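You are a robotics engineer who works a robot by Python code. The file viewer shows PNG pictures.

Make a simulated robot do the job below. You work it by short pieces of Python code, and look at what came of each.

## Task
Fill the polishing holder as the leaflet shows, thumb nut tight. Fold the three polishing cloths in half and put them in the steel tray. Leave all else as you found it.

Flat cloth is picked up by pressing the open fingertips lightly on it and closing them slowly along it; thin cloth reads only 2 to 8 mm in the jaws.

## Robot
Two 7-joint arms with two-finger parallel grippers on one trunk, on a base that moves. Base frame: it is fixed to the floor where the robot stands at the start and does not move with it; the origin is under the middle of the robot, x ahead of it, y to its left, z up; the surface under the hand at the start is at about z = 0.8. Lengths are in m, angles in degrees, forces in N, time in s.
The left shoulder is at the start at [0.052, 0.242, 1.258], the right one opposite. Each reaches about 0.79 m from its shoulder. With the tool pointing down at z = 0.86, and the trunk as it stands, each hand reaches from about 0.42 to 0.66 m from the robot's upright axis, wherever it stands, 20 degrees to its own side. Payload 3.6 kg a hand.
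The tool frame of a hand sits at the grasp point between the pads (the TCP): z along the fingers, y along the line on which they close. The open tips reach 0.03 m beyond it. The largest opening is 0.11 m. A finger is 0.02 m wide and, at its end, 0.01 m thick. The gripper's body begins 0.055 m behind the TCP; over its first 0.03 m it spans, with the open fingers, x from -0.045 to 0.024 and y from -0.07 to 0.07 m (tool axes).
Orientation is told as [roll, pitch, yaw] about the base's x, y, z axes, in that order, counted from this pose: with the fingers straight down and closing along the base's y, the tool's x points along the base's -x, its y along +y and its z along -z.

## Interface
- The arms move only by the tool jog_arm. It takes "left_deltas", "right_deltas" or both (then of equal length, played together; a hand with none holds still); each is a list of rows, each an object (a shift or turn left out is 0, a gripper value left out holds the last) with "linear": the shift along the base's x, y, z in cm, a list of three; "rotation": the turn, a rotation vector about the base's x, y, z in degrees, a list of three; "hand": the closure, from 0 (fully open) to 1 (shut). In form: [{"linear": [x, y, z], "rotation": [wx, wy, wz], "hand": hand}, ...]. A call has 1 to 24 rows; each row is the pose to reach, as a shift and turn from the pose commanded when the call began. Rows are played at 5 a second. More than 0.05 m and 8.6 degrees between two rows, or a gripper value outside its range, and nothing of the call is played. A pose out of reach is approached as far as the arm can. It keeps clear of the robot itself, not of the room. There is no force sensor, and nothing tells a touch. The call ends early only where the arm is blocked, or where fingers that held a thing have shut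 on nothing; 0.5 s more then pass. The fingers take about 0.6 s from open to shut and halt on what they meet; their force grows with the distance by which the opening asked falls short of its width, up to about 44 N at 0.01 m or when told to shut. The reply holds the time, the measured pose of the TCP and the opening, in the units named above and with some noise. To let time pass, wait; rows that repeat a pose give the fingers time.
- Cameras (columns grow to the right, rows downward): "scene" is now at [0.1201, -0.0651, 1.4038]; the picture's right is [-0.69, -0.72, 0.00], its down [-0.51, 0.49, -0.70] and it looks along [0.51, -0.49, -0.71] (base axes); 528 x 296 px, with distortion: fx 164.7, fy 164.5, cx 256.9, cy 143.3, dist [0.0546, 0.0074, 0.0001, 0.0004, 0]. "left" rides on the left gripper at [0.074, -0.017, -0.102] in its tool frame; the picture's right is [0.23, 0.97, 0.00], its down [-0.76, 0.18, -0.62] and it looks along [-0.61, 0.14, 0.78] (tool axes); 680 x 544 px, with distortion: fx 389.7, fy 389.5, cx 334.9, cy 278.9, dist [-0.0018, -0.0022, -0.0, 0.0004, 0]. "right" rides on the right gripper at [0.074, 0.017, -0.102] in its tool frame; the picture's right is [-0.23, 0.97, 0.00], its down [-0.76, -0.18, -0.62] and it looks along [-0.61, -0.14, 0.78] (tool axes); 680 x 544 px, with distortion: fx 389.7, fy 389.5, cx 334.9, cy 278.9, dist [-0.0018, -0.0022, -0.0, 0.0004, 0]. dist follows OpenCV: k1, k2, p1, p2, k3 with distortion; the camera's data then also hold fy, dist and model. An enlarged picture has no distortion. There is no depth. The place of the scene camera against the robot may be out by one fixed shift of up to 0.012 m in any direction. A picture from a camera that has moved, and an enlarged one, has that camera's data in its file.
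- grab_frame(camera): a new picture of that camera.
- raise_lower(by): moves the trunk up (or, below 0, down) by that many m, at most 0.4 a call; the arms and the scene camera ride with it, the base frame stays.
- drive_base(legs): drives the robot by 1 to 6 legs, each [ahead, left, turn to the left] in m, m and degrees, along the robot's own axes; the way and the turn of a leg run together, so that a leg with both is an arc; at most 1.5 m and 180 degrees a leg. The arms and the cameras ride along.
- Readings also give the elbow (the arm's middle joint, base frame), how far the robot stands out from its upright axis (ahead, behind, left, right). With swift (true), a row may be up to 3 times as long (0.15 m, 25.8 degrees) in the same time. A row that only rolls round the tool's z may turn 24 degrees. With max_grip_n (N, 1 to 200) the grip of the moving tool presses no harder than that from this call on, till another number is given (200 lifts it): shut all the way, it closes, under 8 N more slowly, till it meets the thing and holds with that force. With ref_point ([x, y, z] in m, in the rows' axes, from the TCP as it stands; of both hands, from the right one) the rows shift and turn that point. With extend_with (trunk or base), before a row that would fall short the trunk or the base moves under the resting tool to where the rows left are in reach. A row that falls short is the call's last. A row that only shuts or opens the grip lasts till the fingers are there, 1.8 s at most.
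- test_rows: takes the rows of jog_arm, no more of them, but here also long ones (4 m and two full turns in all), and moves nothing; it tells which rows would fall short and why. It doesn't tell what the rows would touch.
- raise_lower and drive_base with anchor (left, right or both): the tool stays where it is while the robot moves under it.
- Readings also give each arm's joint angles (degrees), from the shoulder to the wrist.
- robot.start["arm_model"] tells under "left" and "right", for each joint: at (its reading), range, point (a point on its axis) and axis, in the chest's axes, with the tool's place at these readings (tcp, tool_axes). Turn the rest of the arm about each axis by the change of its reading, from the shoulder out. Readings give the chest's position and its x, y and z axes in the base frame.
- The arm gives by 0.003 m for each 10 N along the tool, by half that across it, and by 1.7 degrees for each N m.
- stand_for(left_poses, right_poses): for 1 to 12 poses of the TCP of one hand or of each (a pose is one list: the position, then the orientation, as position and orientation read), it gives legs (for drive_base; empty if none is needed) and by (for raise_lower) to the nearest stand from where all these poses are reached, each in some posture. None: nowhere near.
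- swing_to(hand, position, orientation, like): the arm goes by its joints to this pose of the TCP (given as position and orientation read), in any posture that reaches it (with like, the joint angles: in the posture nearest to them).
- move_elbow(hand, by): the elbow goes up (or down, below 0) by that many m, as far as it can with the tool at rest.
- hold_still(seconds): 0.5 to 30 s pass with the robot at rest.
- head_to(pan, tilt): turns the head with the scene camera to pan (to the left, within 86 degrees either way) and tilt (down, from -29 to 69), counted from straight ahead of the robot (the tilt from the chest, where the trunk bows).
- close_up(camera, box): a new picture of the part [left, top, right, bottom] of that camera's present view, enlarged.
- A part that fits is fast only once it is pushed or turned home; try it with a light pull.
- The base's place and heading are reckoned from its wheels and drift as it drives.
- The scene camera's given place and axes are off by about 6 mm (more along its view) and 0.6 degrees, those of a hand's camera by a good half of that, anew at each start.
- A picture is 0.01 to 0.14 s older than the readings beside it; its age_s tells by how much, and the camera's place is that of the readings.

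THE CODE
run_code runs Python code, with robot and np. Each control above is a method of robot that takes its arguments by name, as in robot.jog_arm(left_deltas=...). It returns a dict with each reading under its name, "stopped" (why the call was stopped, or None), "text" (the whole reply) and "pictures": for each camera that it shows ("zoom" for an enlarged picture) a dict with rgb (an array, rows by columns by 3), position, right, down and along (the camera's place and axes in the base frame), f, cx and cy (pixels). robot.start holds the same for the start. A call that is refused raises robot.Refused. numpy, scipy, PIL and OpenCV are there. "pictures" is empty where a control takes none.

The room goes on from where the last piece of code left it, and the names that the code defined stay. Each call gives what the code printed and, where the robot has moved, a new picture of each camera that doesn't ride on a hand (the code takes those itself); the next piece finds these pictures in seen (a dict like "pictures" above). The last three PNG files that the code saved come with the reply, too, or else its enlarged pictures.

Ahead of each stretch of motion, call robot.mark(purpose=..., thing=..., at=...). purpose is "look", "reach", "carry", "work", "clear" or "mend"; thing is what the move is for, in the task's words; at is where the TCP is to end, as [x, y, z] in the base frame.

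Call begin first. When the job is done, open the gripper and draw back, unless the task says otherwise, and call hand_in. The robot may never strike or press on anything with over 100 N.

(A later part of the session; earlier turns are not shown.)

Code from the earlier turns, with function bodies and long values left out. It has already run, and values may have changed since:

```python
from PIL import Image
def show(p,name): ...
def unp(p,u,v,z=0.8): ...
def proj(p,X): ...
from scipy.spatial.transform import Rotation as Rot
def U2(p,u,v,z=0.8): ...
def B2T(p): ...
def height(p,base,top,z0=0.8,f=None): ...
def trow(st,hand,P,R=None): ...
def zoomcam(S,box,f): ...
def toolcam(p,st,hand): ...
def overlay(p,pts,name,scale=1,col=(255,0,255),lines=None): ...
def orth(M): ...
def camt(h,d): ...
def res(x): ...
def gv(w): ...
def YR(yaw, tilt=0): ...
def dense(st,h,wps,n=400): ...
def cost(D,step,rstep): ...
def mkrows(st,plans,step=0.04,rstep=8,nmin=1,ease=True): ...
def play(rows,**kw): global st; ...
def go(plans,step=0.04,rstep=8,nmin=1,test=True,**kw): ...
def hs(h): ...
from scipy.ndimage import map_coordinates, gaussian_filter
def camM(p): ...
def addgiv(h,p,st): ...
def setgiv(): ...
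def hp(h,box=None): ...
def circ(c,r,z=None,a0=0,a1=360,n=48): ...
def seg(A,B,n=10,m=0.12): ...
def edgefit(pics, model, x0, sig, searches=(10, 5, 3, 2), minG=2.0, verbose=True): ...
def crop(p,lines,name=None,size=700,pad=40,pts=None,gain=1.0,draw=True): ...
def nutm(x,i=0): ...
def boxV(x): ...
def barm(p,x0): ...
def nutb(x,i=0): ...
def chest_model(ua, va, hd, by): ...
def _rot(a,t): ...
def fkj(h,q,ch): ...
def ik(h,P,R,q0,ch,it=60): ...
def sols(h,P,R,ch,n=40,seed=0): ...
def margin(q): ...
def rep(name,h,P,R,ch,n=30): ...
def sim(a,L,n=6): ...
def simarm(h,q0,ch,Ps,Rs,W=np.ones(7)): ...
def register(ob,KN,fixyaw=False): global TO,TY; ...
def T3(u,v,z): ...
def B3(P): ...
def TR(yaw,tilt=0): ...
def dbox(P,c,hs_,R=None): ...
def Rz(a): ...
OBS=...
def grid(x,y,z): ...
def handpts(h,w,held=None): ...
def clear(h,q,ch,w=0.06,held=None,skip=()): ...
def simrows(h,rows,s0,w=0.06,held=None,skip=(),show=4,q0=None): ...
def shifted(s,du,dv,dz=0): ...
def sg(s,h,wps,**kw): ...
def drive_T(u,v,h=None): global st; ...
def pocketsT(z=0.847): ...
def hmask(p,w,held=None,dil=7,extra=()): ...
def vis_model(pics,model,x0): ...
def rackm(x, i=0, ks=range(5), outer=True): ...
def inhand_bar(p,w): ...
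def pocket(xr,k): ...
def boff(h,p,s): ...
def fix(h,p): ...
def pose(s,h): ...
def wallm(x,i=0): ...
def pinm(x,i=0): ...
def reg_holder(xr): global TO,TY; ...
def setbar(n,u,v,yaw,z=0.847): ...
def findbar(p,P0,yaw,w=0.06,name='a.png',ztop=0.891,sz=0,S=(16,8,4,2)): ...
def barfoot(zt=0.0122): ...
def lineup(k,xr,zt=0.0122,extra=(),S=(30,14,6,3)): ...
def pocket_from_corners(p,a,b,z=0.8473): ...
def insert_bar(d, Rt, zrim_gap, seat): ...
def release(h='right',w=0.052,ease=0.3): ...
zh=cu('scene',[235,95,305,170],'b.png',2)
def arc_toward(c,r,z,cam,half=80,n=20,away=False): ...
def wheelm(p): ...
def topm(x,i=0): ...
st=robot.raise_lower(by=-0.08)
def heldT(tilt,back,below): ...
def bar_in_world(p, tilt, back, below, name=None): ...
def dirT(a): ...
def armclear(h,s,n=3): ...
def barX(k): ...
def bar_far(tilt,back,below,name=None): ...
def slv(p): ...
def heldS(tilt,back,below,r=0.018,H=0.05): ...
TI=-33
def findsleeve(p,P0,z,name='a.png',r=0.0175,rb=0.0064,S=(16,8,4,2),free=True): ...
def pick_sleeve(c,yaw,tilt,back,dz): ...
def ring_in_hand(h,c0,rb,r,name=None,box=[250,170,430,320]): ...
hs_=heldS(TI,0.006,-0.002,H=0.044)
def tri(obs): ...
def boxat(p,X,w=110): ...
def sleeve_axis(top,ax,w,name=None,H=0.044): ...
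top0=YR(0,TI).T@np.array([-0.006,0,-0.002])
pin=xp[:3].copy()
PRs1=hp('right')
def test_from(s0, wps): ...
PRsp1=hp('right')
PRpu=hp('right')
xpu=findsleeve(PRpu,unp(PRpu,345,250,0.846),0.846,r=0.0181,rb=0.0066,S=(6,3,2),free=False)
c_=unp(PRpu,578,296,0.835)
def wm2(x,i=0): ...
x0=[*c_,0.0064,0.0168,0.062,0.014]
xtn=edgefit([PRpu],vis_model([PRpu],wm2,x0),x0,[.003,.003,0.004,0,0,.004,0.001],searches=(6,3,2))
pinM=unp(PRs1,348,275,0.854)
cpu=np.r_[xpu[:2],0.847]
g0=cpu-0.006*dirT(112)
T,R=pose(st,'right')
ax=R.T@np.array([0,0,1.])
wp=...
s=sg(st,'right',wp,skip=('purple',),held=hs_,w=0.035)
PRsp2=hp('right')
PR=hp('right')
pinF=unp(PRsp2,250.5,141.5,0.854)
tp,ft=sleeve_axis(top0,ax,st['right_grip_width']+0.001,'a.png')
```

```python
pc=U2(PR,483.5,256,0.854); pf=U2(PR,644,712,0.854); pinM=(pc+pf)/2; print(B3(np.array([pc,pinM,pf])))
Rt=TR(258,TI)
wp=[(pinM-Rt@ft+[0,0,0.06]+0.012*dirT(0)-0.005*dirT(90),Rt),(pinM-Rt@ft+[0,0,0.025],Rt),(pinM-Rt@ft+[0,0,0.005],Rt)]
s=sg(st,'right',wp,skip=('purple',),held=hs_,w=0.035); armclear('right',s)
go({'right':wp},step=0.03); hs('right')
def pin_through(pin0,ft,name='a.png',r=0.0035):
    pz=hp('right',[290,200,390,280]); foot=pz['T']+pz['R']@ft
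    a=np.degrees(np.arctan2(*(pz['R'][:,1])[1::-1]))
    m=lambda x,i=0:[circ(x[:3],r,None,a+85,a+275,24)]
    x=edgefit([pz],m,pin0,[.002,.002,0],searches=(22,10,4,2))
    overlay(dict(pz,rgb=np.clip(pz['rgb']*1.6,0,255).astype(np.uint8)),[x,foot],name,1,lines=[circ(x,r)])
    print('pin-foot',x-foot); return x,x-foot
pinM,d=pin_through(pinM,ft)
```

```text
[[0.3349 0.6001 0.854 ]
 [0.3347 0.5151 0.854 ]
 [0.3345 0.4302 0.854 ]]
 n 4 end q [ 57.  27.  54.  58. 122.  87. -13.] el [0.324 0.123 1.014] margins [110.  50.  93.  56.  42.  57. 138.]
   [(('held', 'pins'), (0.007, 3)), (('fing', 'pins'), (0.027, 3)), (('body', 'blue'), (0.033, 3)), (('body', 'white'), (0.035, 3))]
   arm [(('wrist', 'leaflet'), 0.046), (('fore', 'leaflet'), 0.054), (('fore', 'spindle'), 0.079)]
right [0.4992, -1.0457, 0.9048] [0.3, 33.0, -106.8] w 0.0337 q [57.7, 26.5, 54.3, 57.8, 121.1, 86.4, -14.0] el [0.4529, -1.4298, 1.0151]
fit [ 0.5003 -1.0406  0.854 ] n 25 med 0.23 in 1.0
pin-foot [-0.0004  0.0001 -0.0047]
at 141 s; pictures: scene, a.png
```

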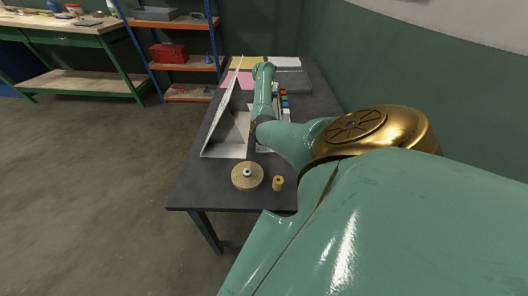

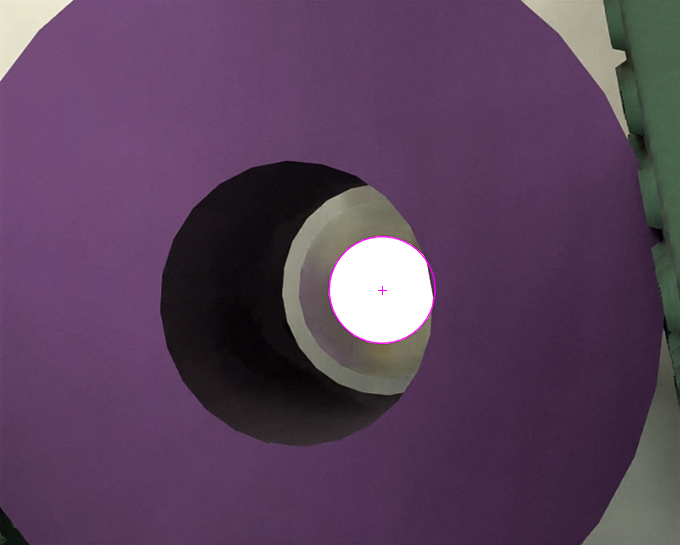

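```python
def slide(d,total,name='a.png'):
    T0,R0_=pose(st,'right'); fr=(0.085,0.19,0.34,0.53,0.72,0.87,0.96,1.0)
    play({'right_deltas':[{'linear':[d[0]*100,d[1]*100,-total*100*f]} for f in fr]})
    T1,R1=pose(st,'right'); print('went',T1-T0,'asked',total,'z',T1[2],Rot.from_matrix(R1@R0_.T).as_rotvec(degrees=True)); hs('right')
    pz=hp('right',[270,185,400,300]); Image.fromarray(np.clip(pz['rgb']*1.6,0,255).astype(np.uint8)).save(name); return pz
robot.mark(purpose='work',thing='purple sleeve',at=[pinM[0],pinM[1],0.861])
pz=slide(d,0.9048-0.8585)
OBS['purple']=((0.335,0.515,0.837),(0.018,0.018,0.023),None)
T,R=pose(st,'right')
wp=[(T+[0,0,0.025]-0.006*dirT(78),TR(258,TI),gv(0.054)),(T3(0.345,0.49,0.945),TR(258,TI),gv(0.06)),(T3(0.385,0.46,0.99),TR(255,TI),gv(0.06))]
s1=sg(st,'right',wp); armclear('right',s1)
for v0,yw_ in ((-0.46,215),(-0.47,230)):
    s0=shifted(s1,0.01,v0+0.367); print('stand',B2T(s0['robot x, y, heading']))
    s=sg(s0,'right',[(T3(0.41,0.22,0.985),TR(240,TI)),(T3(0.385,0.10,0.94),TR(yw_+5,TI)),(T3(0.367,0.064,0.897),TR(yw_,TI))]); armclear('right',s)
    s=sg(s,'right',[(T3(0.365,0.063,0.848),TR(yw_,TI))],skip=('yellow',)); armclear('right',s)
    s=sg(s,'right',[(T3(0.365,0.07,0.90),TR(yw_,TI)),(T3(0.37,0.2,0.99),TR(245,TI)),(T3(0.355,0.33,0.995),TR(258,TI)),(T3(0.335,0.42,0.94),TR(260,TI)),(T3(0.334,0.424,0.905),TR(260,TI))],skip=('yellow',),held=hs_,w=0.035); armclear('right',s)
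    s=sg(s,'right',[(T3(0.334,0.424,0.861),TR(260,TI))],skip=('yellow','pins'),w=0.05); armclear('right',s)
```

```text
went [ 0.      0.0005 -0.0446] asked 0.04630000000000001 z 0.8600510097527496 [ 0.0223 -0.0676 -0.0168]
right [0.499, -1.0451, 0.8602] [0.4, 33.1, -106.8] w 0.035 q [55.6, 26.4, 56.7, 51.8, 123.8, 77.5, -8.3] el [0.4591, -1.4331, 1.006]
 n 5 end q [ 55.  24.  54.  84. 110. 113. -35.] el [0.32  0.113 1.002] margins [113.  47.  91.  53.  41.  51. 137.]
   [(('fing', 'purple'), (0.008, 0)), (('body', 'blue'), (0.016, 0)), (('fing', 'rack'), (0.019, 0)), (('fing', 'pins'), (0.021, 0))]
   arm [(('fore', 'leaflet'), 0.074), (('upper', 'leaflet'), 0.087), (('wrist', 'leaflet'), 0.104)]
stand [ 0.3902 -0.4598]
 n 10 end q [ 27. -21.  42. 132.  69. 132.  -6.] el [ 0.298 -0.24   0.902] margins [ 93.   2.  91.  11.  56.  32. 128.]
   [(('fing', 'yellow'), (0.023, 9)), (('fing', 'spindle'), (0.033, 2)), (('fing', 'tan'), (0.056, 9)), (('fing', 'white'), (0.065, 0))]
   arm [(('wrist', 'yellow'), 0.117), (('wrist', 'tan'), 0.135), (('wrist', 'leaflet'), 0.137)]
 n 2 end q [ 18. -18.  38. 127.  78. 131.   7.] el [ 0.346 -0.249  0.883] margins [ 84.   3. 106.  13.  86.  32. 165.]
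   [(('fing', 'table'), (0.017, 1)), (('fing', 'tan'), (0.025, 1)), (('body', 'tan'), (0.048, 1)), (('body', 'table'), (0.067, 1))]
   arm [(('wrist', 'yellow'), 0.072), (('wrist', 'tan'), 0.086), (('wrist', 'table'), 0.103)]
 n 14 end q [ 59.  28.  53.  54. 122.  84. -13.] el [0.334 0.036 1.023] margins [ 86.   3.  94.  12.  42.  31. 125.]
   [(('held', 'pins'), (0.007, 13)), (('held', 'table'), (0.011, 0)), (('held', 'spindle'), (0.021, 7)), (('fing', 'pins'), (0.027, 13))]
   arm [(('wrist', 'leaflet'), 0.049), (('fore', 'leaflet'), 0.057), (('wrist', 'spindle'), 0.061)]
 n 2 end q [ 57.  28.  55.  48. 125.  76.  -7.] el [0.341 0.034 1.015] margins [111.  51.  92.  46.  39.  82. 160.]
   [(('body', 'white'), (0.012, 1)), (('body', 'spindle'), (0.019, 1)), (('fing', 'rack'), (0.023, 1)), (('fing', 'white'), (0.029, 0))]
   arm [(('wrist', 'spindle'), 0.031), (('fore', 'spindle'), 0.057), (('wrist', 'leaflet'), 0.058)]
stand [ 0.3902 -0.4698]
 n 10 end q [ 25. -21.  43. 136.  82. 125. -14.] el [ 0.31  -0.257  0.897] margins [ 91.   2.  91.   7.  56.  34. 128.]
   [(('fing', 'yellow'), (0.023, 9)), (('fing', 'spindle'), (0.033, 2)), (('fing', 'tan'), (0.052, 9)), (('fing', 'table'), (0.066, 9))]
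   arm [(('wrist', 'yellow'), 0.117), (('wrist', 'tan'), 0.137), (('wrist', 'table'), 0.152)]
 n 2 end q [ 15. -19.  39. 130.  92. 121.   0.] el [ 0.354 -0.271  0.882] margins [ 81.   2. 105.   9.  72.  40. 161.]
   [(('fing', 'table'), (0.017, 1)), (('fing', 'tan'), (0.018, 1)), (('body', 'tan'), (0.048, 1)), (('body', 'table'), (0.067, 1))]
   arm [(('wrist', 'yellow'), 0.072), (('wrist', 'tan'), 0.089), (('wrist', 'table'), 0.103)]
 n 14 end q [ 61.  30.  53.  48. 123.  81. -11.] el [0.338 0.035 1.035] margins [ 83.   3.  94.   9.  41.  35. 127.]
   [(('held', 'pins'), (0.007, 13)), (('held', 'table'), (0.01, 0)), (('held', 'spindle'), (0.021, 7)), (('fing', 'pins'), (0.027, 13))]
   arm [(('wrist', 'leaflet'), 0.049), (('fore', 'leaflet'), 0.057), (('wrist', 'spindle'), 0.061)]
 n 2 end q [ 60.  30.  55.  42. 125.  72.  -5.] el [0.346 0.034 1.029] margins [109.  53.  92.  40.  39.  85. 163.]
   [(('body', 'white'), (0.012, 1)), (('body', 'spindle'), (0.019, 1)), (('fing', 'rack'), (0.023, 1)), (('fing', 'white'), (0.029, 0))]
   arm [(('wrist', 'spindle'), 0.031), (('wrist', 'leaflet'), 0.058), (('fore', 'spindle'), 0.059)]
at 143 s; pictures: scene, a.png
```

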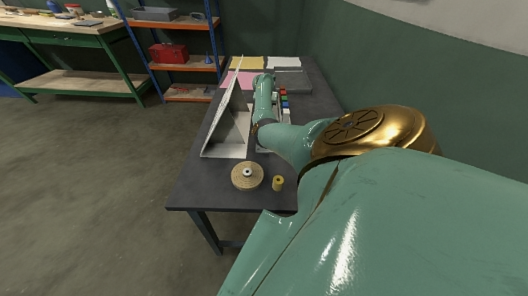

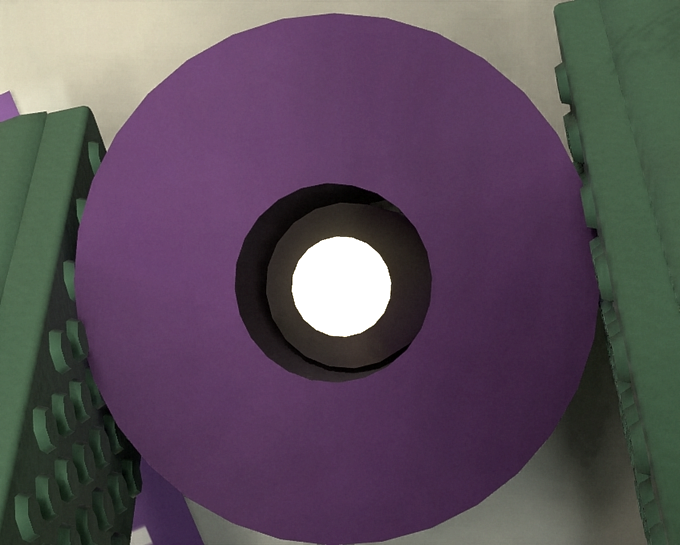

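```python
robot.mark(purpose='clear',thing='purple sleeve',at=list(T3(0.385,0.46,0.99)))
release(w=0.052,ease=0.12)
TI=-26; hs_=heldS(TI,0.005,-0.002,H=0.044)
wp=[(T+[0,0,0.025]-0.006*dirT(78),TR(258,-33),gv(0.054)),(T3(0.345,0.49,0.945),TR(258,-31),gv(0.06)),(T3(0.39,0.46,0.99),TR(255,-28),gv(0.06))]
go({'right':wp}); PRs2=hp('right')
robot.mark(purpose='reach',thing='yellow sleeve',at=list(T3(0.365,0.063,0.848)))
drive_T(0.39,-0.53)
wp=[(T3(0.395,0.17,0.975),TR(245,TI)),(T3(0.375,0.085,0.93),TR(238,TI)),(T3(0.367,0.064,0.897),TR(236,TI))]
s=sg(st,'right',wp); armclear('right',s)
s=sg(s,'right',[(T3(0.365,0.063,0.848),TR(236,TI))],skip=('yellow',)); armclear('right',s)
s=sg(s,'right',[(T3(0.365,0.07,0.90),TR(236,TI)),(T3(0.365,0.19,0.99),TR(250,TI)),(T3(0.35,0.30,1.0),TR(260,TI))],skip=('yellow',),held=hs_,w=0.035); armclear('right',s)
s=shifted(s,0,0.1);armclear('right',s)
s=sg(s,'right',[(T3(0.337,0.42,0.95),TR(260,TI)),(T3(0.334,0.424,0.905),TR(260,TI))],skip=('yellow',),held=hs_,w=0.035); armclear('right',s)
s=sg(s,'right',[(T3(0.334,0.424,0.861),TR(260,TI))],skip=('yellow','pins'),w=0.05); armclear('right',s)
PRsp3=hp('right')
go({'right':wp}); hs('right'); print(B3(st['right_elbow']))
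PRy=hp('right'); Image.fromarray(np.hstack([PRs2['rgb'],PRy['rgb']])).save('b.png')
def dark_blob(p,P0,R=28):
    u,v=proj(p,P0)[0]; g=gaussian_filter(p['rgb'].astype(float).max(2),1.0); Y,X=np.mgrid[:g.shape[0],:g.shape[1]]
    m=((X-u)**2+(Y-v)**2<R*R); t=(g[m].min()+np.percentile(g[m],85))/2; k=m&(g<t); return unp(p,X[k].mean(),Y[k].mean(),P0[2])
xy_=findsleeve(PRy,dark_blob(PRy,T3(0.368,0.067,0.8465)),0.8465,r=0.0181,rb=0.0066,S=(7,3,2),free=False); print(B3(xy_[:3]))
```

```text
robot T [ 0.392 -0.537] 151.6 right T [0.399  0.2881 0.9914]
 n 8 end q [ 32.  -7.  50. 125.  86. 137. -30.] el [ 0.312 -0.24   0.899] margins [ 98.  16.  91.  19.  59.  25. 122.]
   [(('fing', 'yellow'), (0.024, 7)), (('fing', 'spindle'), (0.036, 0)), (('fing', 'tan'), (0.051, 7)), (('fing', 'table'), (0.066, 7))]
   arm [(('wrist', 'yellow'), 0.122), (('wrist', 'tan'), 0.145), (('cam', 'yellow'), 0.157)]
 n 2 end q [ 23.  -6.  47. 120.  99. 130. -14.] el [ 0.354 -0.258  0.88 ] margins [ 89.  16.  98.  20.  65.  28. 146.]
   [(('fing', 'tan'), (0.015, 1)), (('fing', 'table'), (0.016, 1)), (('body', 'tan'), (0.056, 1)), (('body', 'table'), (0.075, 1))]
   arm [(('wrist', 'yellow'), 0.074), (('wrist', 'tan'), 0.096), (('cam', 'yellow'), 0.107)]
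 n 10 end q [ 62.  28.  48.  72. 108. 120. -36.] el [ 0.328 -0.038  1.035] margins [ 90.  17.  94.  20.  56.  24. 121.]
   [(('held', 'table'), (0.01, 0)), (('held', 'spindle'), (0.026, 8)), (('fing', 'table'), (0.027, 0)), (('fing', 'tan'), (0.027, 0))]
   arm [(('wrist', 'leaflet'), 0.085), (('fore', 'leaflet'), 0.097), (('cam', 'leaflet'), 0.145)]
   arm [(('fore', 'leaflet'), 0.076), (('wrist', 'leaflet'), 0.085), (('upper', 'leaflet'), 0.114)]
 n 4 end q [ 59.  28.  52.  56. 120.  96. -19.] el [0.334 0.058 1.023] margins [108.  51.  95.  54.  44.  47. 138.]
   [(('held', 'pins'), (0.007, 3)), (('fing', 'pins'), (0.026, 3)), (('fing', 'white'), (0.039, 3)), (('fing', 'blue'), (0.04, 3))]
   arm [(('wrist', 'leaflet'), 0.053), (('fore', 'leaflet'), 0.061), (('wrist', 'spindle'), 0.074)]
 n 2 end q [ 57.  27.  55.  51. 123.  87. -14.] el [0.34  0.054 1.013] margins [112.  50.  92.  49.  41.  70. 154.]
   [(('body', 'white'), (0.012, 1)), (('fing', 'rack'), (0.024, 1)), (('fing', 'table'), (0.029, 1)), (('fing', 'white'), (0.03, 1))]
   arm [(('wrist', 'spindle'), 0.044), (('wrist', 'leaflet'), 0.057), (('wrist', 'white'), 0.063)]
right [0.4909, -1.4916, 0.8963] [0.1, 26.0, -128.9] w 0.0598 q [32.4, -7.8, 50.3, 124.9, 86.0, 136.0, -29.7] el [0.4059, -1.79, 0.8989]
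[[ 0.3093 -0.2396  0.8989]]
fit [ 0.4914 -1.4933  0.8467  0.0066  0.0181] n 62 med 0.03 in 1.0
[[0.3675 0.0636 0.8467]]
at 149 s; pictures: scene, b.png, a.png
```

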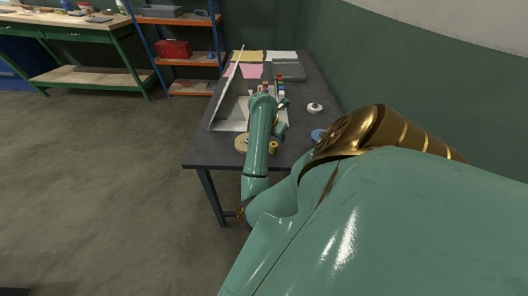

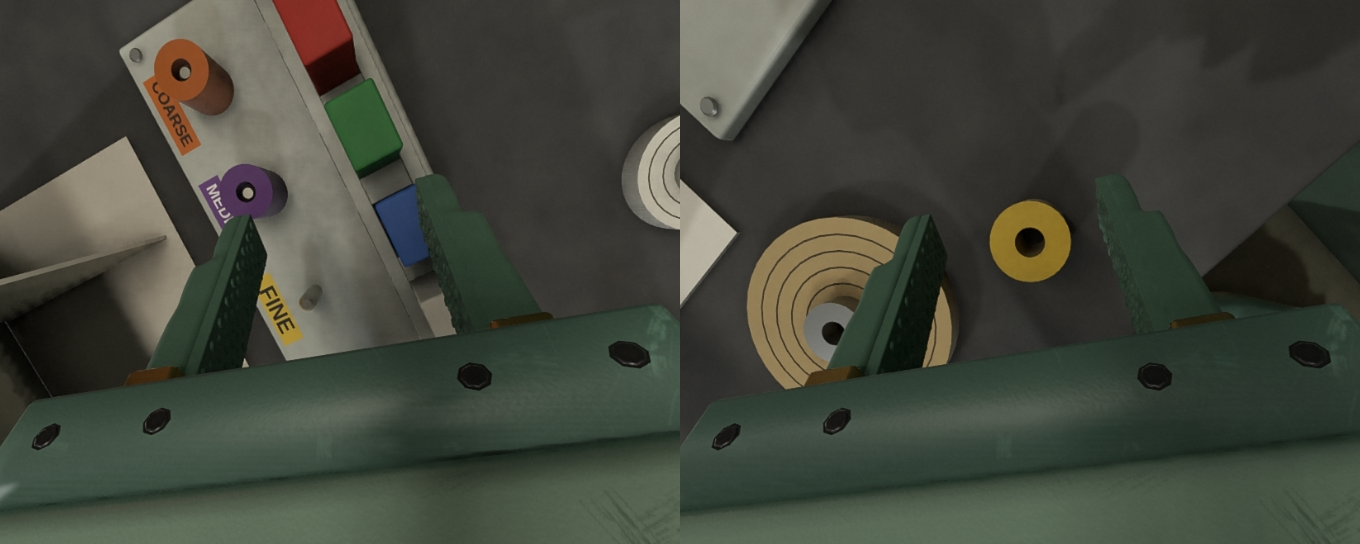

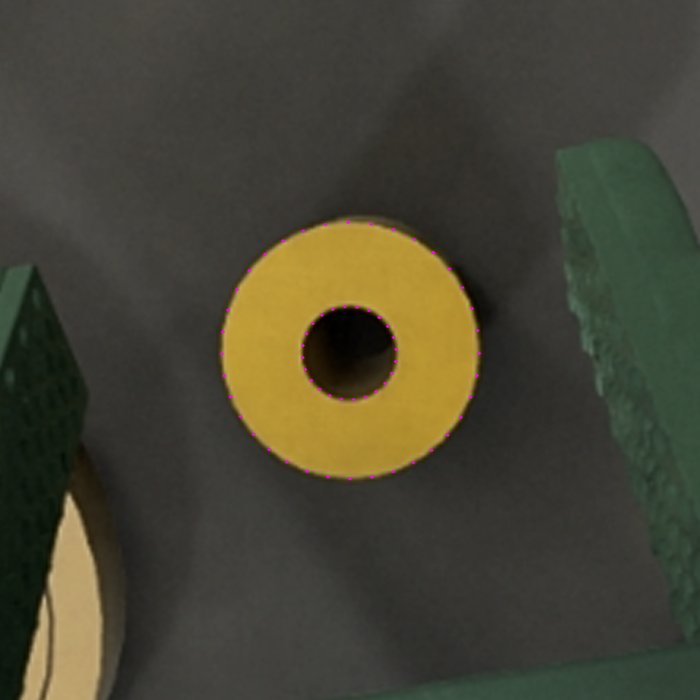

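```python
cy=np.r_[xy_[:2],0.8467]; g0=cy-0.005*dirT(56)
go({'right':[(g0+[0,0,0.024],TR(236,TI),gv(0.053)),(g0+[0,0,0.002],TR(236,TI))]},step=0.018)
play({'right_deltas':[{'hand':1.0}]},max_grip_n=12); hs('right')
T,R=pose(st,'right'); ax=R.T@np.array([0,0,1.])
robot.mark(purpose='carry',thing='yellow sleeve',at=list(T3(0.334,0.425,0.861)))
go({'right':[(g0+[0,0,0.05]+0.005*dirT(90),TR(236,TI)),(T3(0.36,0.18,0.99),TR(250,TI)),(T3(0.345,0.275,1.0),TR(257,TI))]})
drive_T(0.39,-0.435)
PR=hp('right'); overlay(PR,[pinM,pf],'right.png',2)
top0=YR(0,TI).T@np.array([-0.005,0,-0.002])
pz=hp('right',[270,185,400,300]); show(pz,'a.png')
```

```text
right [0.4884, -1.4968, 0.8491] [0.0, 25.9, -129.4] w 0.0343 q [23.7, -7.9, 47.6, 121.3, 97.9, 128.9, -14.5] el [0.4412, -1.815, 0.881]
robot T [ 0.391 -0.438] 151.3 right T [0.344  0.3755 0.999 ]
at 156 s; pictures: scene, right.png, a.png
```

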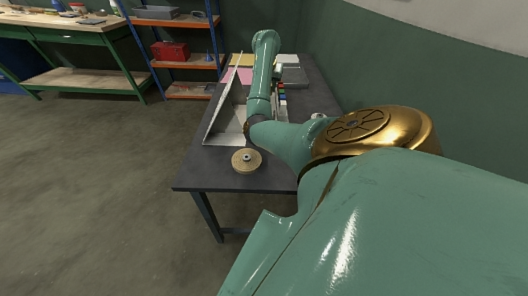

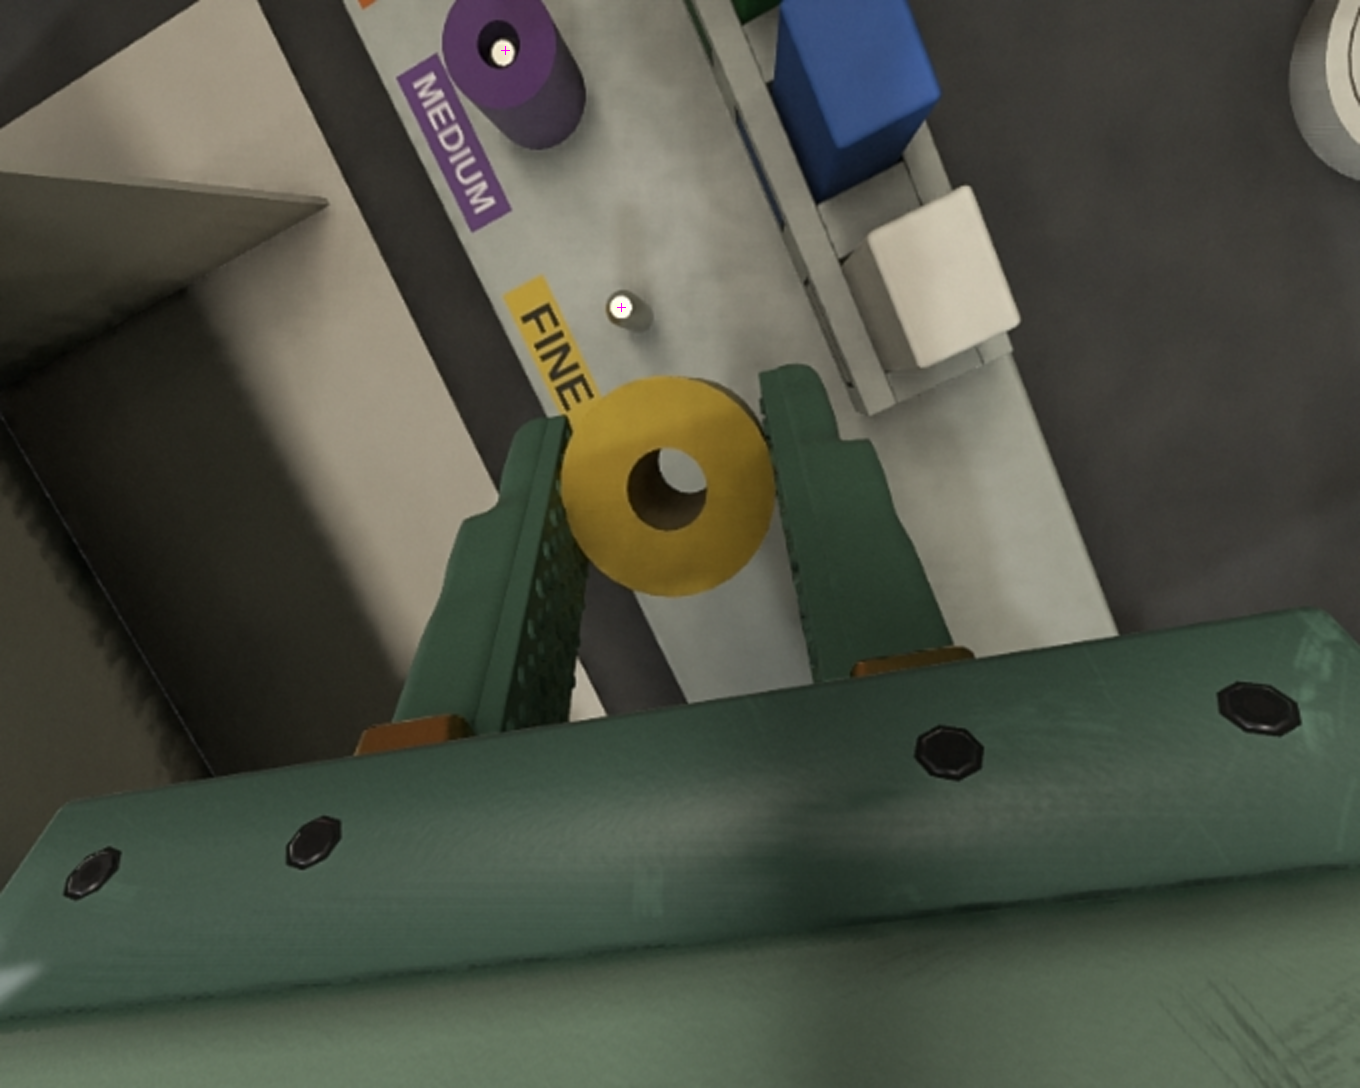

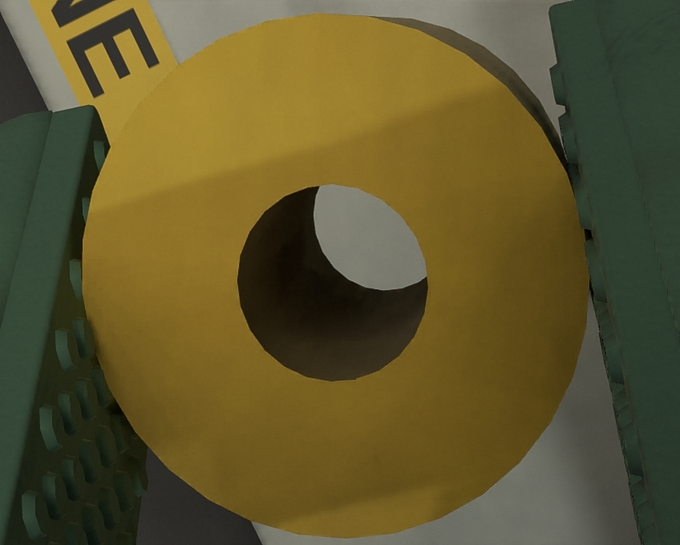

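```python
def tube_axis(top,ax,w,name=None,H=0.044,rb=0.0066,ro=0.0181,half=50,h='right',box=[270,185,400,300]):
    p=hp(h,box); R=p['R']; c=p['T']+R@top; e2=R[:,1]; e3=R@ax; e1=np.cross(e2,e3)
    v=c-p['position']; a_=np.degrees(np.arctan2(v@e2,v@e1))
    def ell(c,a,b,a0=0,a1=360,n=30):
        t=np.radians(np.linspace(a0,a1,n))[:,None]; return c+a*np.cos(t)*e1+b*np.sin(t)*e2
    k_=ro/rb
    def m(x,i=0):
        ct=c+x[0]*e1+x[1]*e2; cb=ct-H*e3+x[2]*e1+x[3]*e2; a,b=x[4],x[5]
        return [ell(ct,a,b),ell(cb,a,b,a_-half,a_+half,16),ell(ct,a*k_,b*k_,-40,40,12),ell(ct,a*k_,b*k_,140,220,12)]
    x=edgefit([p],m,[0,0,0,0,rb,rb*min(1,w/2/ro)],[.002,.002,.001,.001,.0005,.0005],searches=(16,8,4,2))
    if name: crop(p,m(x),name,gain=1.4,pad=40)
    ct=c+x[0]*e1+x[1]*e2; cb=ct-H*e3+x[2]*e1+x[3]*e2
    return R.T@(ct-p['T']),R.T@(cb-p['T'])
tp,ft=tube_axis(top0,ax,0.035,'b.png'); print(PR['R']@tp,PR['R']@ft)
pf=U2(PR,621,307,0.854); Rt=TR(257,TI)
wp=[(pf-Rt@ft+[0,0,0.06]-0.008*dirT(90),Rt),(pf-Rt@ft+[0,0,0.025],Rt),(pf-Rt@ft+[0,0,0.005],Rt)]
s=sg(st,'right',wp,skip=('yellow',),held=hs_,w=0.035); armclear('right',s)
go({'right':wp},step=0.03); hs('right')
def pin_through(pin0,ft,name='a.png',r=0.0035,half=80,box=[290,195,390,275]):
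    pz=hp('right',box); foot=pz['T']+pz['R']@ft
    v=pin0-pz['position']; a=np.degrees(np.arctan2(v[1],v[0]))
    m=lambda x,i=0:[circ(x[:3],r,None,a-half,a+half,24)]
    x=edgefit([pz],m,pin0,[.002,.002,0],searches=(18,10,4,2))
    overlay(dict(pz,rgb=np.clip(pz['rgb']*1.6,0,255).astype(np.uint8)),[x,foot],name,1,lines=[circ(x,r)])
    print('pin-foot',x-foot); return x,x-foot
pf,d=pin_through(pf,ft)
```

```text
fit [-0.0001 -0.0003  0.0004  0.0003  0.0065  0.0065] n 55 med 0.31 in 0.8
[ 0.0013  0.005  -0.002 ] [ 0.0013  0.0047 -0.046 ]
 n 4 end q [ 60.  28.  52.  56. 118.  96. -16.] el [0.331 0.06  1.024] margins [108.  48.  95.  54.  46.  42. 137.]
   [(('held', 'pins'), (0.007, 3)), (('fing', 'pins'), (0.026, 3)), (('body', 'leaflet'), (0.036, 1)), (('fing', 'white'), (0.039, 3))]
   arm [(('wrist', 'leaflet'), 0.049), (('fore', 'leaflet'), 0.057), (('wrist', 'spindle'), 0.076)]
right [0.4896, -1.1307, 0.9061] [-0.1, 26.0, -108.1] w 0.0342 q [60.1, 27.4, 53.0, 55.7, 117.5, 96.0, -16.3] el [0.4531, -1.495, 1.026]
fit [ 0.4925 -1.1255  0.854 ] n 20 med 0.24 in 1.0
pin-foot [ 0.0013  0.0008 -0.0061]
at 157 s; pictures: scene, b.png, a.png
```

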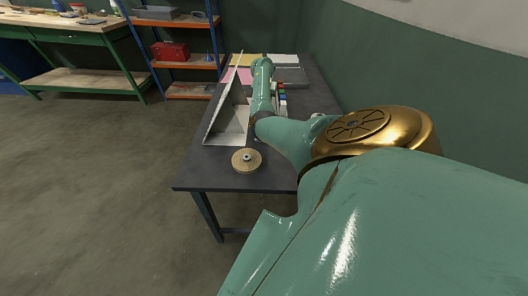

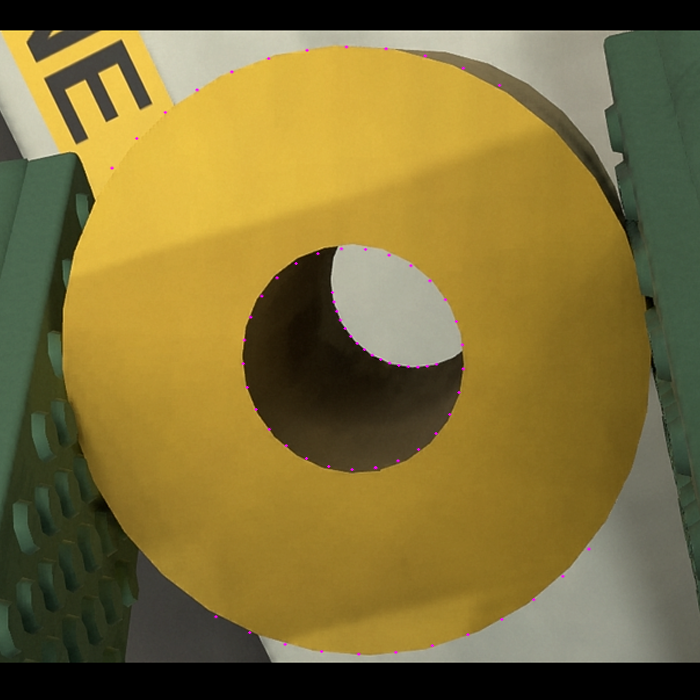

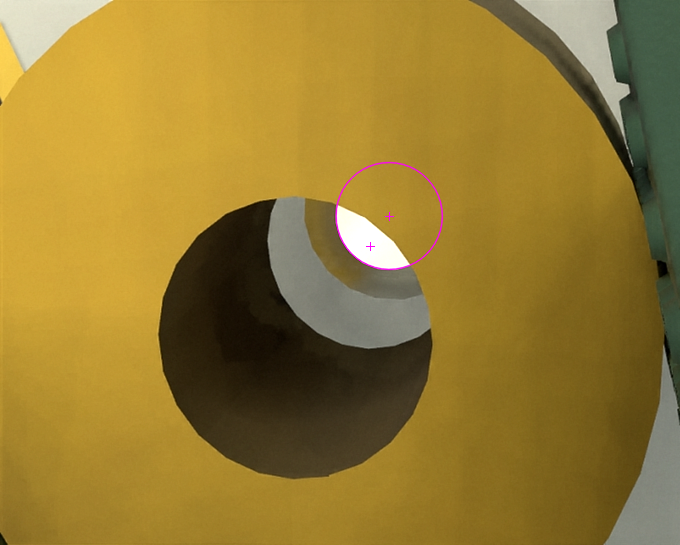

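```python
robot.mark(purpose='work',thing='yellow sleeve',at=[pf[0],pf[1],0.861])
pz=slide(d*[0.9,0.85,1],0.9061-0.858)
OBS['yellow']=((0.335,0.43,0.837),(0.018,0.018,0.023),None)
ims=[]
for p_ in (PRsp1,PRsp2,PRsp3):
    ims.append(crop(p_,[np.array([T3(0.372,0.287,0.815),T3(0.372,0.287,0.925)])],size=400,pad=30,gain=1.3))
Image.fromarray(np.hstack(ims)).save('b.png')
print(height(zh,(490,445),(497,312),0.8145))
```

```text
went [ 0.0019  0.0007 -0.0448] asked 0.04810000000000003 z 0.8612896230202858 [ 0.488  -0.0519 -0.0483]
right [0.4915, -1.13, 0.8613] [-0.2, 26.4, -108.2] w 0.0351 q [57.7, 27.2, 56.0, 50.5, 121.1, 86.4, -10.6] el [0.459, -1.4989, 1.015]
(array([ 0.5252, -1.2621,  0.8145]), array([ 0.5253, -1.2621,  0.9236]))
at 159 s; pictures: scene, a.png, b.png
```

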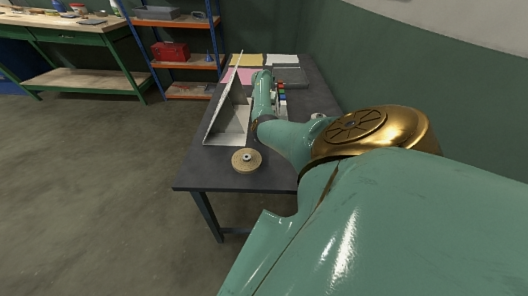

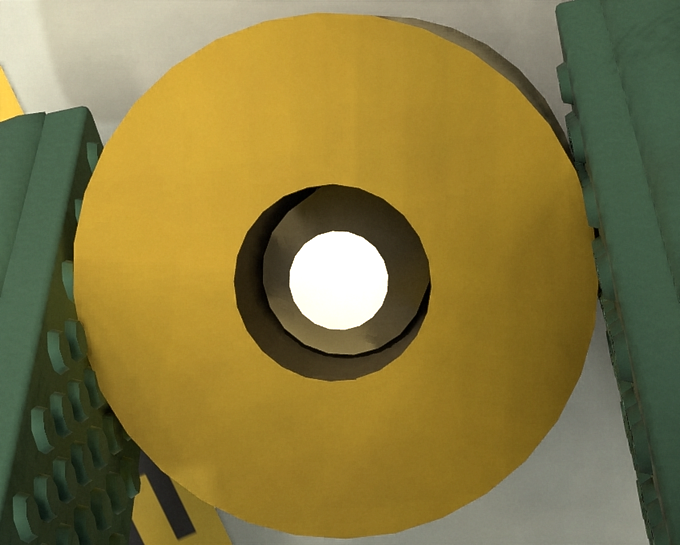

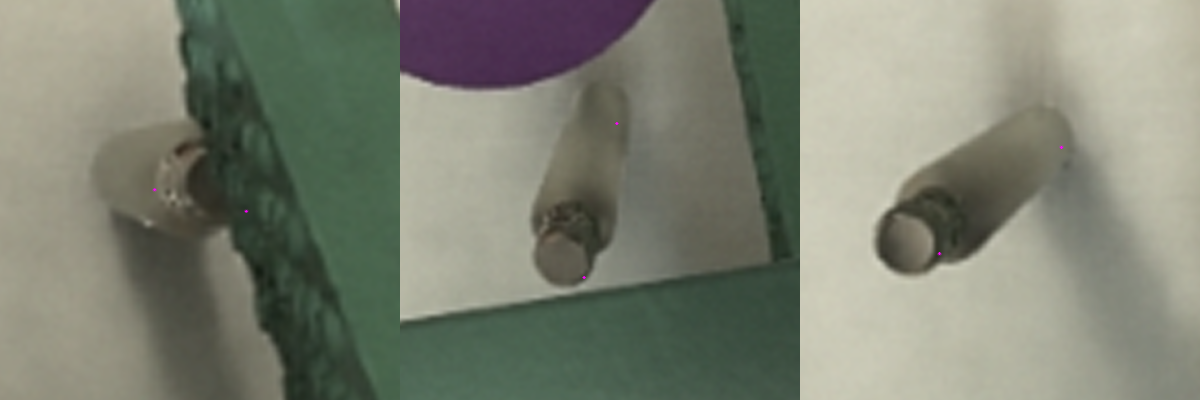

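```python
robot.mark(purpose='clear',thing='yellow sleeve',at=list(T3(0.345,0.40,0.97)))
release(w=0.052,ease=0.3)
T,R=pose(st,'right'); TI=-30
OBS['spindle']=((0.369,0.29,0.87),(0.0055,0.0055,0.055),None)
for yw_ in (265,280):
    wp=[(T+[0,0,0.03]-0.003*dirT(78),TR(257,-26),gv(0.054)),(T3(0.338,0.41,0.955),TR(258,-27),gv(0.056)),(T3(0.34,0.30,0.985),TR(260,-29),gv(0.056)),(T3(0.32,0.17,0.96),TR((260+yw_)/2,TI)),(T3(0.27,0.11,0.915),TR(yw_,TI)),(T3(0.26,0.095,0.892),TR(yw_,TI))]
    s=sg(st,'right',wp); armclear('right',s)
    print(robot.test_rows(**mkrows(st,{'right':wp+[(T3(0.26,0.093,0.85),TR(yw_,TI))]},step=0.045))['text'])
```

```text
n 13 end q [ 21. -20.  30. 133.  96. 125. -30.] el [ 0.319 -0.228  0.893] margins [ 87.   3.  92.  10.  44.  26. 112.]
   [(('fing', 'yellow'), (0.008, 0)), (('fing', 'rack'), (0.019, 0)), (('body', 'white'), (0.022, 0)), (('fing', 'pins'), (0.022, 0))]
   arm [(('cam', 'leaflet'), 0.084), (('wrist', 'leaflet'), 0.113), (('wrist', 'tan'), 0.134)]
every row is in reach
 n 13 end q [ 22. -22.  36. 136. 107. 122. -46.] el [ 0.312 -0.237  0.897] margins [ 88.   1.  92.   7.  44.  25. 104.]
   [(('fing', 'yellow'), (0.008, 0)), (('fing', 'rack'), (0.019, 0)), (('body', 'white'), (0.022, 0)), (('fing', 'pins'), (0.022, 0))]
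   arm [(('cam', 'leaflet'), 0.078), (('wrist', 'leaflet'), 0.119), (('wrist', 'tan'), 0.133)]
every row is in reach
at 160 s; pictures: scene
```

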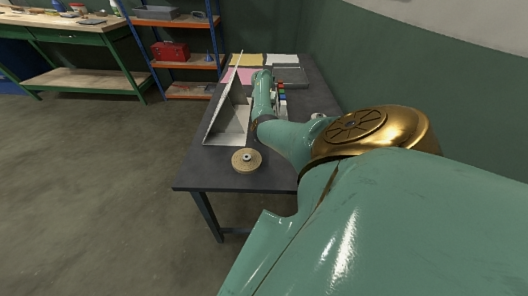

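```python
yw_=263
wp=[(T+[0,0,0.03]-0.003*dirT(78),TR(257,-26),gv(0.054)),(T3(0.338,0.41,0.955),TR(258,-27),gv(0.056)),(T3(0.34,0.30,0.985),TR(260,-29),gv(0.056)),(T3(0.32,0.17,0.96),TR(262,TI)),(T3(0.27,0.11,0.915),TR(yw_,TI)),(T3(0.259,0.093,0.892),TR(yw_,TI))]
robot.mark(purpose='reach',thing='tan wheel',at=list(T3(0.259,0.093,0.85)))
go({'right':wp}); hs('right'); print(B3(st['right_elbow']))
def findwheel(p,P0,rw,w=0.056,name='a.png'):
    hmask(p,w); c_=dark_blob(p,P0,22); x0=[*c_,0.0064,0.0168,rw,0.0142]
    x=edgefit([p],vis_model([p],wm2,x0),x0,[.003,.003,0.004,0.0003,0,.003,0.001],searches=(6,3,2)); print(B3(x[:3]))
    crop(p,wm2(x),name,gain=1.2); return x
PRt=hp('right'); xtn=findwheel(PRt,T3(0.26,0.102,0.835),0.06)
```

```text
right [0.3864, -1.4543, 0.8922] [-0.1, 30.6, -102.4] w 0.0552 q [15.4, -8.2, 20.6, 132.5, 92.2, 140.3, -26.3] el [0.4711, -1.7458, 0.8729]
[[ 0.3702 -0.1897  0.8729]]
fit [ 0.3874 -1.4453  0.8363  0.0064  0.0168  0.0587  0.0122] n 82 med 0.02 in 1.0
[[0.2596 0.102  0.8363]]
at 163 s; pictures: scene, a.png
```

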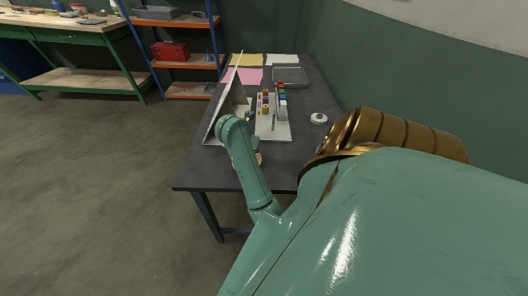

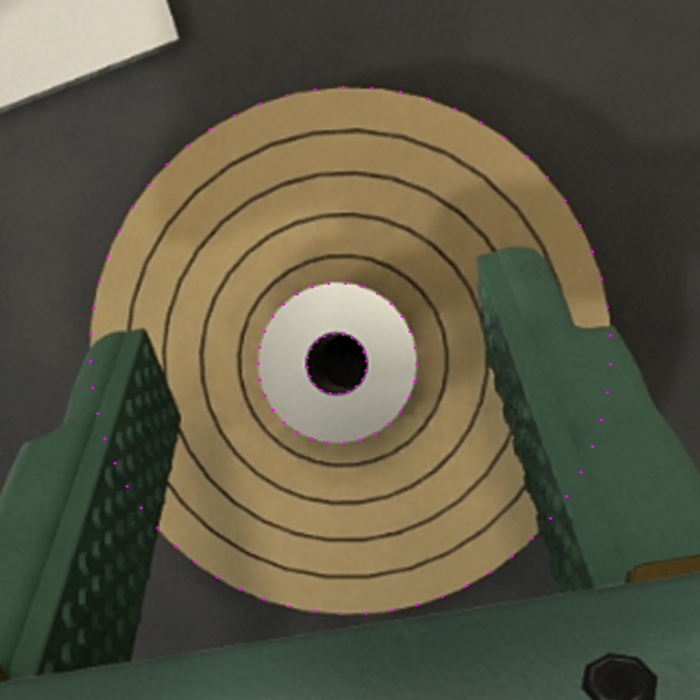

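```python
def pick_wheel(x,yaw,tilt=-30):
    g0=np.array([x[0],x[1],0.8515])-0.009*dirT(yaw-180)
    go({'right':[(g0+[0,0,0.018],TR(yaw,tilt),gv(0.052)),(g0,TR(yaw,tilt))]},step=0.015)
    T,R=pose(st,'right'); print('down',T-g0)
    play({'right_deltas':[{'hand':1.0}]},max_grip_n=30); hs('right')
    T,R=pose(st,'right'); return g0,R.T@np.array([0,0,1.]),R.T@(np.array([x[0],x[1],0.8355])-T)
g0,ax,top0=pick_wheel(xtn,263)
def heldW(r,tilt=-30): return (np.vstack([circ([0,0,z],r,n=16) for z in (-0.03,-0.048)])+[-0.009,0,0])@YR(0,tilt)
sp=T3(0.369,0.29,0.924)
robot.mark(purpose='carry',thing='tan wheel',at=[sp[0],sp[1]-0.009,0.863])
wp=[(g0+[0,0,0.04],TR(263,TI)),(T3(0.30,0.115,0.96),TR(264,TI)),(T3(0.35,0.165,0.99),TR(266,TI)),(T3(0.365,0.19,0.992),TR(268,TI))]
s=sg(st,'right',wp,held=heldW(0.06),w=0.034,skip=('tan',)); armclear('right',s)
go({'right':wp}); hs('right'); print(B3(st['right_elbow']))
PR=hp('right'); overlay(PR,[sp],'right.png',2)
```

```text
down [-0.0008  0.0009 -0.0007]
right [0.3848, -1.4535, 0.851] [0.0, 29.7, -102.0] w 0.033 q [9.8, -5.3, 18.8, 127.9, 104.3, 131.0, -11.8] el [0.5051, -1.751, 0.867]
 n 7 end q [ 48.  -2.  56. 132.  79. 150. -85.] el [ 0.264 -0.077  0.946] margins [77. 10. 91.  5. 63. 14. 87.]
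   [(('held', 'table'), (0.013, 0)), (('fing', 'table'), (0.032, 0)), (('held', 'spindle'), (0.032, 6)), (('body', 'leaflet'), (0.067, 4))]
   arm [(('upper', 'table'), 0.1), (('fore', 'table'), 0.109), (('wrist', 'leaflet'), 0.114)]
right [0.5006, -1.3669, 0.9923] [0.0, 30.0, -97.1] w 0.033 q [53.2, -5.0, 59.3, 132.2, 81.9, 141.3, -83.7] el [0.351, -1.627, 0.9641]
[[ 0.2398 -0.0822  0.9641]]
at 167 s; pictures: scene, right.png
```

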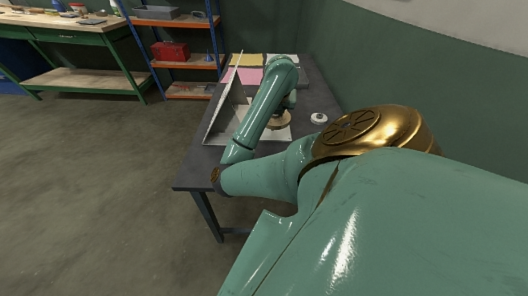

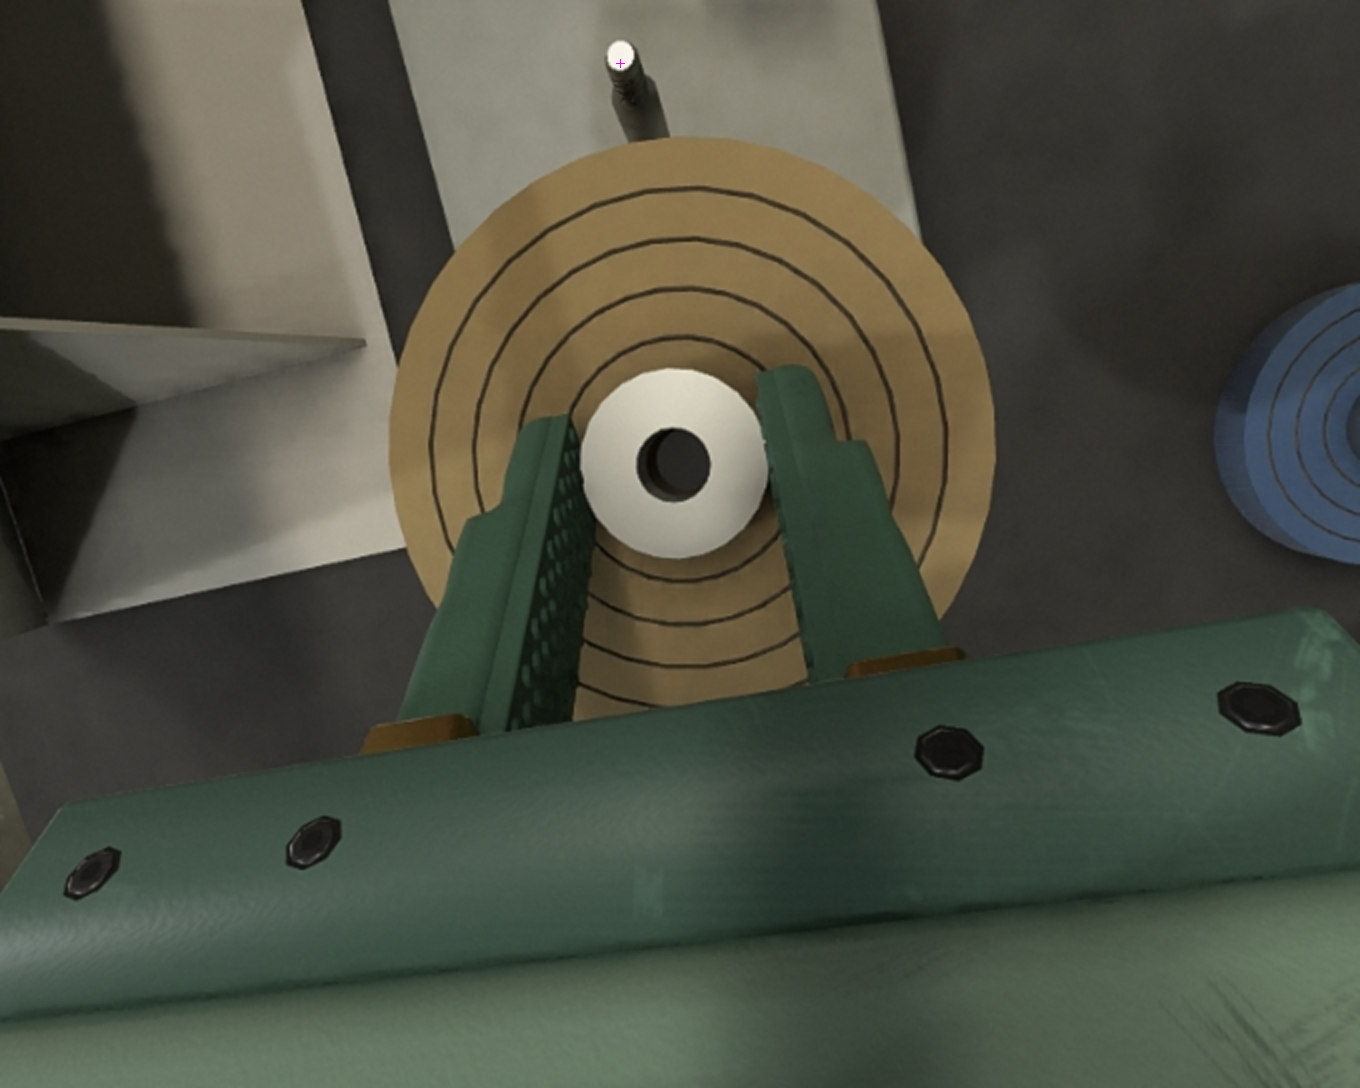

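```python
def wheel_in_hand(top0,ax,rw,name='b.png'):
    p=hp('right'); hmask(p,0.033); R=p['R']; c=p['T']+R@top0; e2=R[:,1]; e3=R@ax; e1=np.cross(e2,e3); B=np.stack([e1,e2,e3],1)
    v=c-p['position']; a_=np.degrees(np.arctan2(v@e2,v@e1))
    def fr(x): return c+B@x[:3], B@Rot.from_euler('xy',x[3:5],degrees=True).as_matrix()
    def m(x,i=0):
        cc,M=fr(x); O=np.zeros(3)
        return [L@M.T+cc for L in (circ(O,0.0064,n=20),circ(O,0.0168,n=36),circ(O,x[5],-0.014,n=72),circ(O,0.0064,-0.032,a_-55,a_+55,8))]
    x0=[0,0,0,0,0,rw]
    x=edgefit([p],vis_model([p],m,x0),x0,[.002,.002,.002,2,2,.001],searches=(5,3,2)); cc,M=fr(x)
    if name: crop(p,m(x),name,gain=1.3,pad=10)
    return R.T@(cc-p['T']),R.T@(cc-0.032*M[:,2]-p['T']),R.T@M[:,2]
tp,ft,axw=wheel_in_hand(top0,ax,0.059); print(PR['R']@tp,PR['R']@ft,PR['R']@axw)
PRsp4=PR; o_sp4=((620.5-0.5)/2,(55-0.5)/2)
sp=unp(PR,*o_sp4,0.925); print(B3(sp))
Rt=TR(268,TI)
wp=[(sp-Rt@ft+[0,0,0.018]-0.03*dirT(90),Rt),(sp-Rt@ft+[0,0,0.008],Rt)]
s=sg(st,'right',wp,held=heldW(0.06),w=0.034,skip=('tan',)); armclear('right',s)
s=sg(s,'right',[(sp-Rt@ft+[0,0,-0.11],Rt)],w=0.05,skip=('tan',),show=6); armclear('right',s)
```

```text
fit [ 0.     -0.001   0.0008 -0.6582 -0.2796  0.0592] n 97 med 0.24 in 0.98
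[ 0.001   0.0087 -0.0147] [ 0.0007  0.0087 -0.0467] [ 0.0112 -0.0009  0.9999]
[[0.3695 0.2912 0.925 ]]
 n 4 end q [ 50.  10.  58. 112.  99. 134. -66.] el [ 0.293 -0.022  0.959] margins [116.  20.  88.  14.  65.  23.  89.]
   [(('held', 'spindle'), (0.019, 1)), (('fing', 'spindle'), (0.029, 3)), (('held', 'white'), (0.046, 3)), (('body', 'leaflet'), (0.084, 3))]
   arm [(('upper', 'tan'), 0.097), (('upper', 'table'), 0.1), (('fore', 'leaflet'), 0.1)]
 n 4 end q [ 39.   3.  64. 104. 123. 107. -45.] el [ 0.316 -0.075  0.915] margins [105.  26.  83.  33.  41.  32. 108.]
   [(('body', 'spindle'), (0.009, 3)), (('fing', 'spindle'), (0.018, 1)), (('fing', 'table'), (0.03, 3)), (('wrist', 'spindle'), (0.033, 3)), (('cam', 'spindle'), (0.044, 3)), (('fing', 'rack'), (0.058, 3))]
   arm [(('wrist', 'spindle'), 0.033), (('cam', 'spindle'), 0.044), (('upper', 'table'), 0.071)]
at 167 s; pictures: b.png
```

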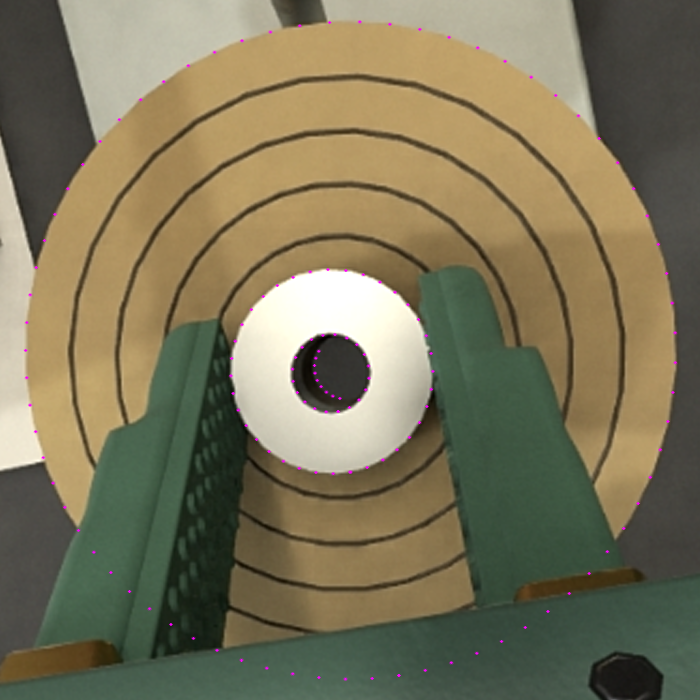

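```python
go({'right':wp},step=0.03); hs('right')
pz=hp('right',[290,195,390,275]); foot=pz['T']+pz['R']@ft
overlay(dict(pz,rgb=np.clip(pz['rgb']*1.5,0,255).astype(np.uint8)),[sp,foot],'a.png',1,lines=[circ(sp,0.0033)])
```

```text
right [0.5129, -1.2755, 0.9795] [0.2, 30.0, -97.1] w 0.033 q [50.4, 9.2, 57.9, 111.4, 98.4, 133.6, -66.4] el [0.407, -1.5731, 0.9599]
at 169 s; pictures: scene, a.png
```

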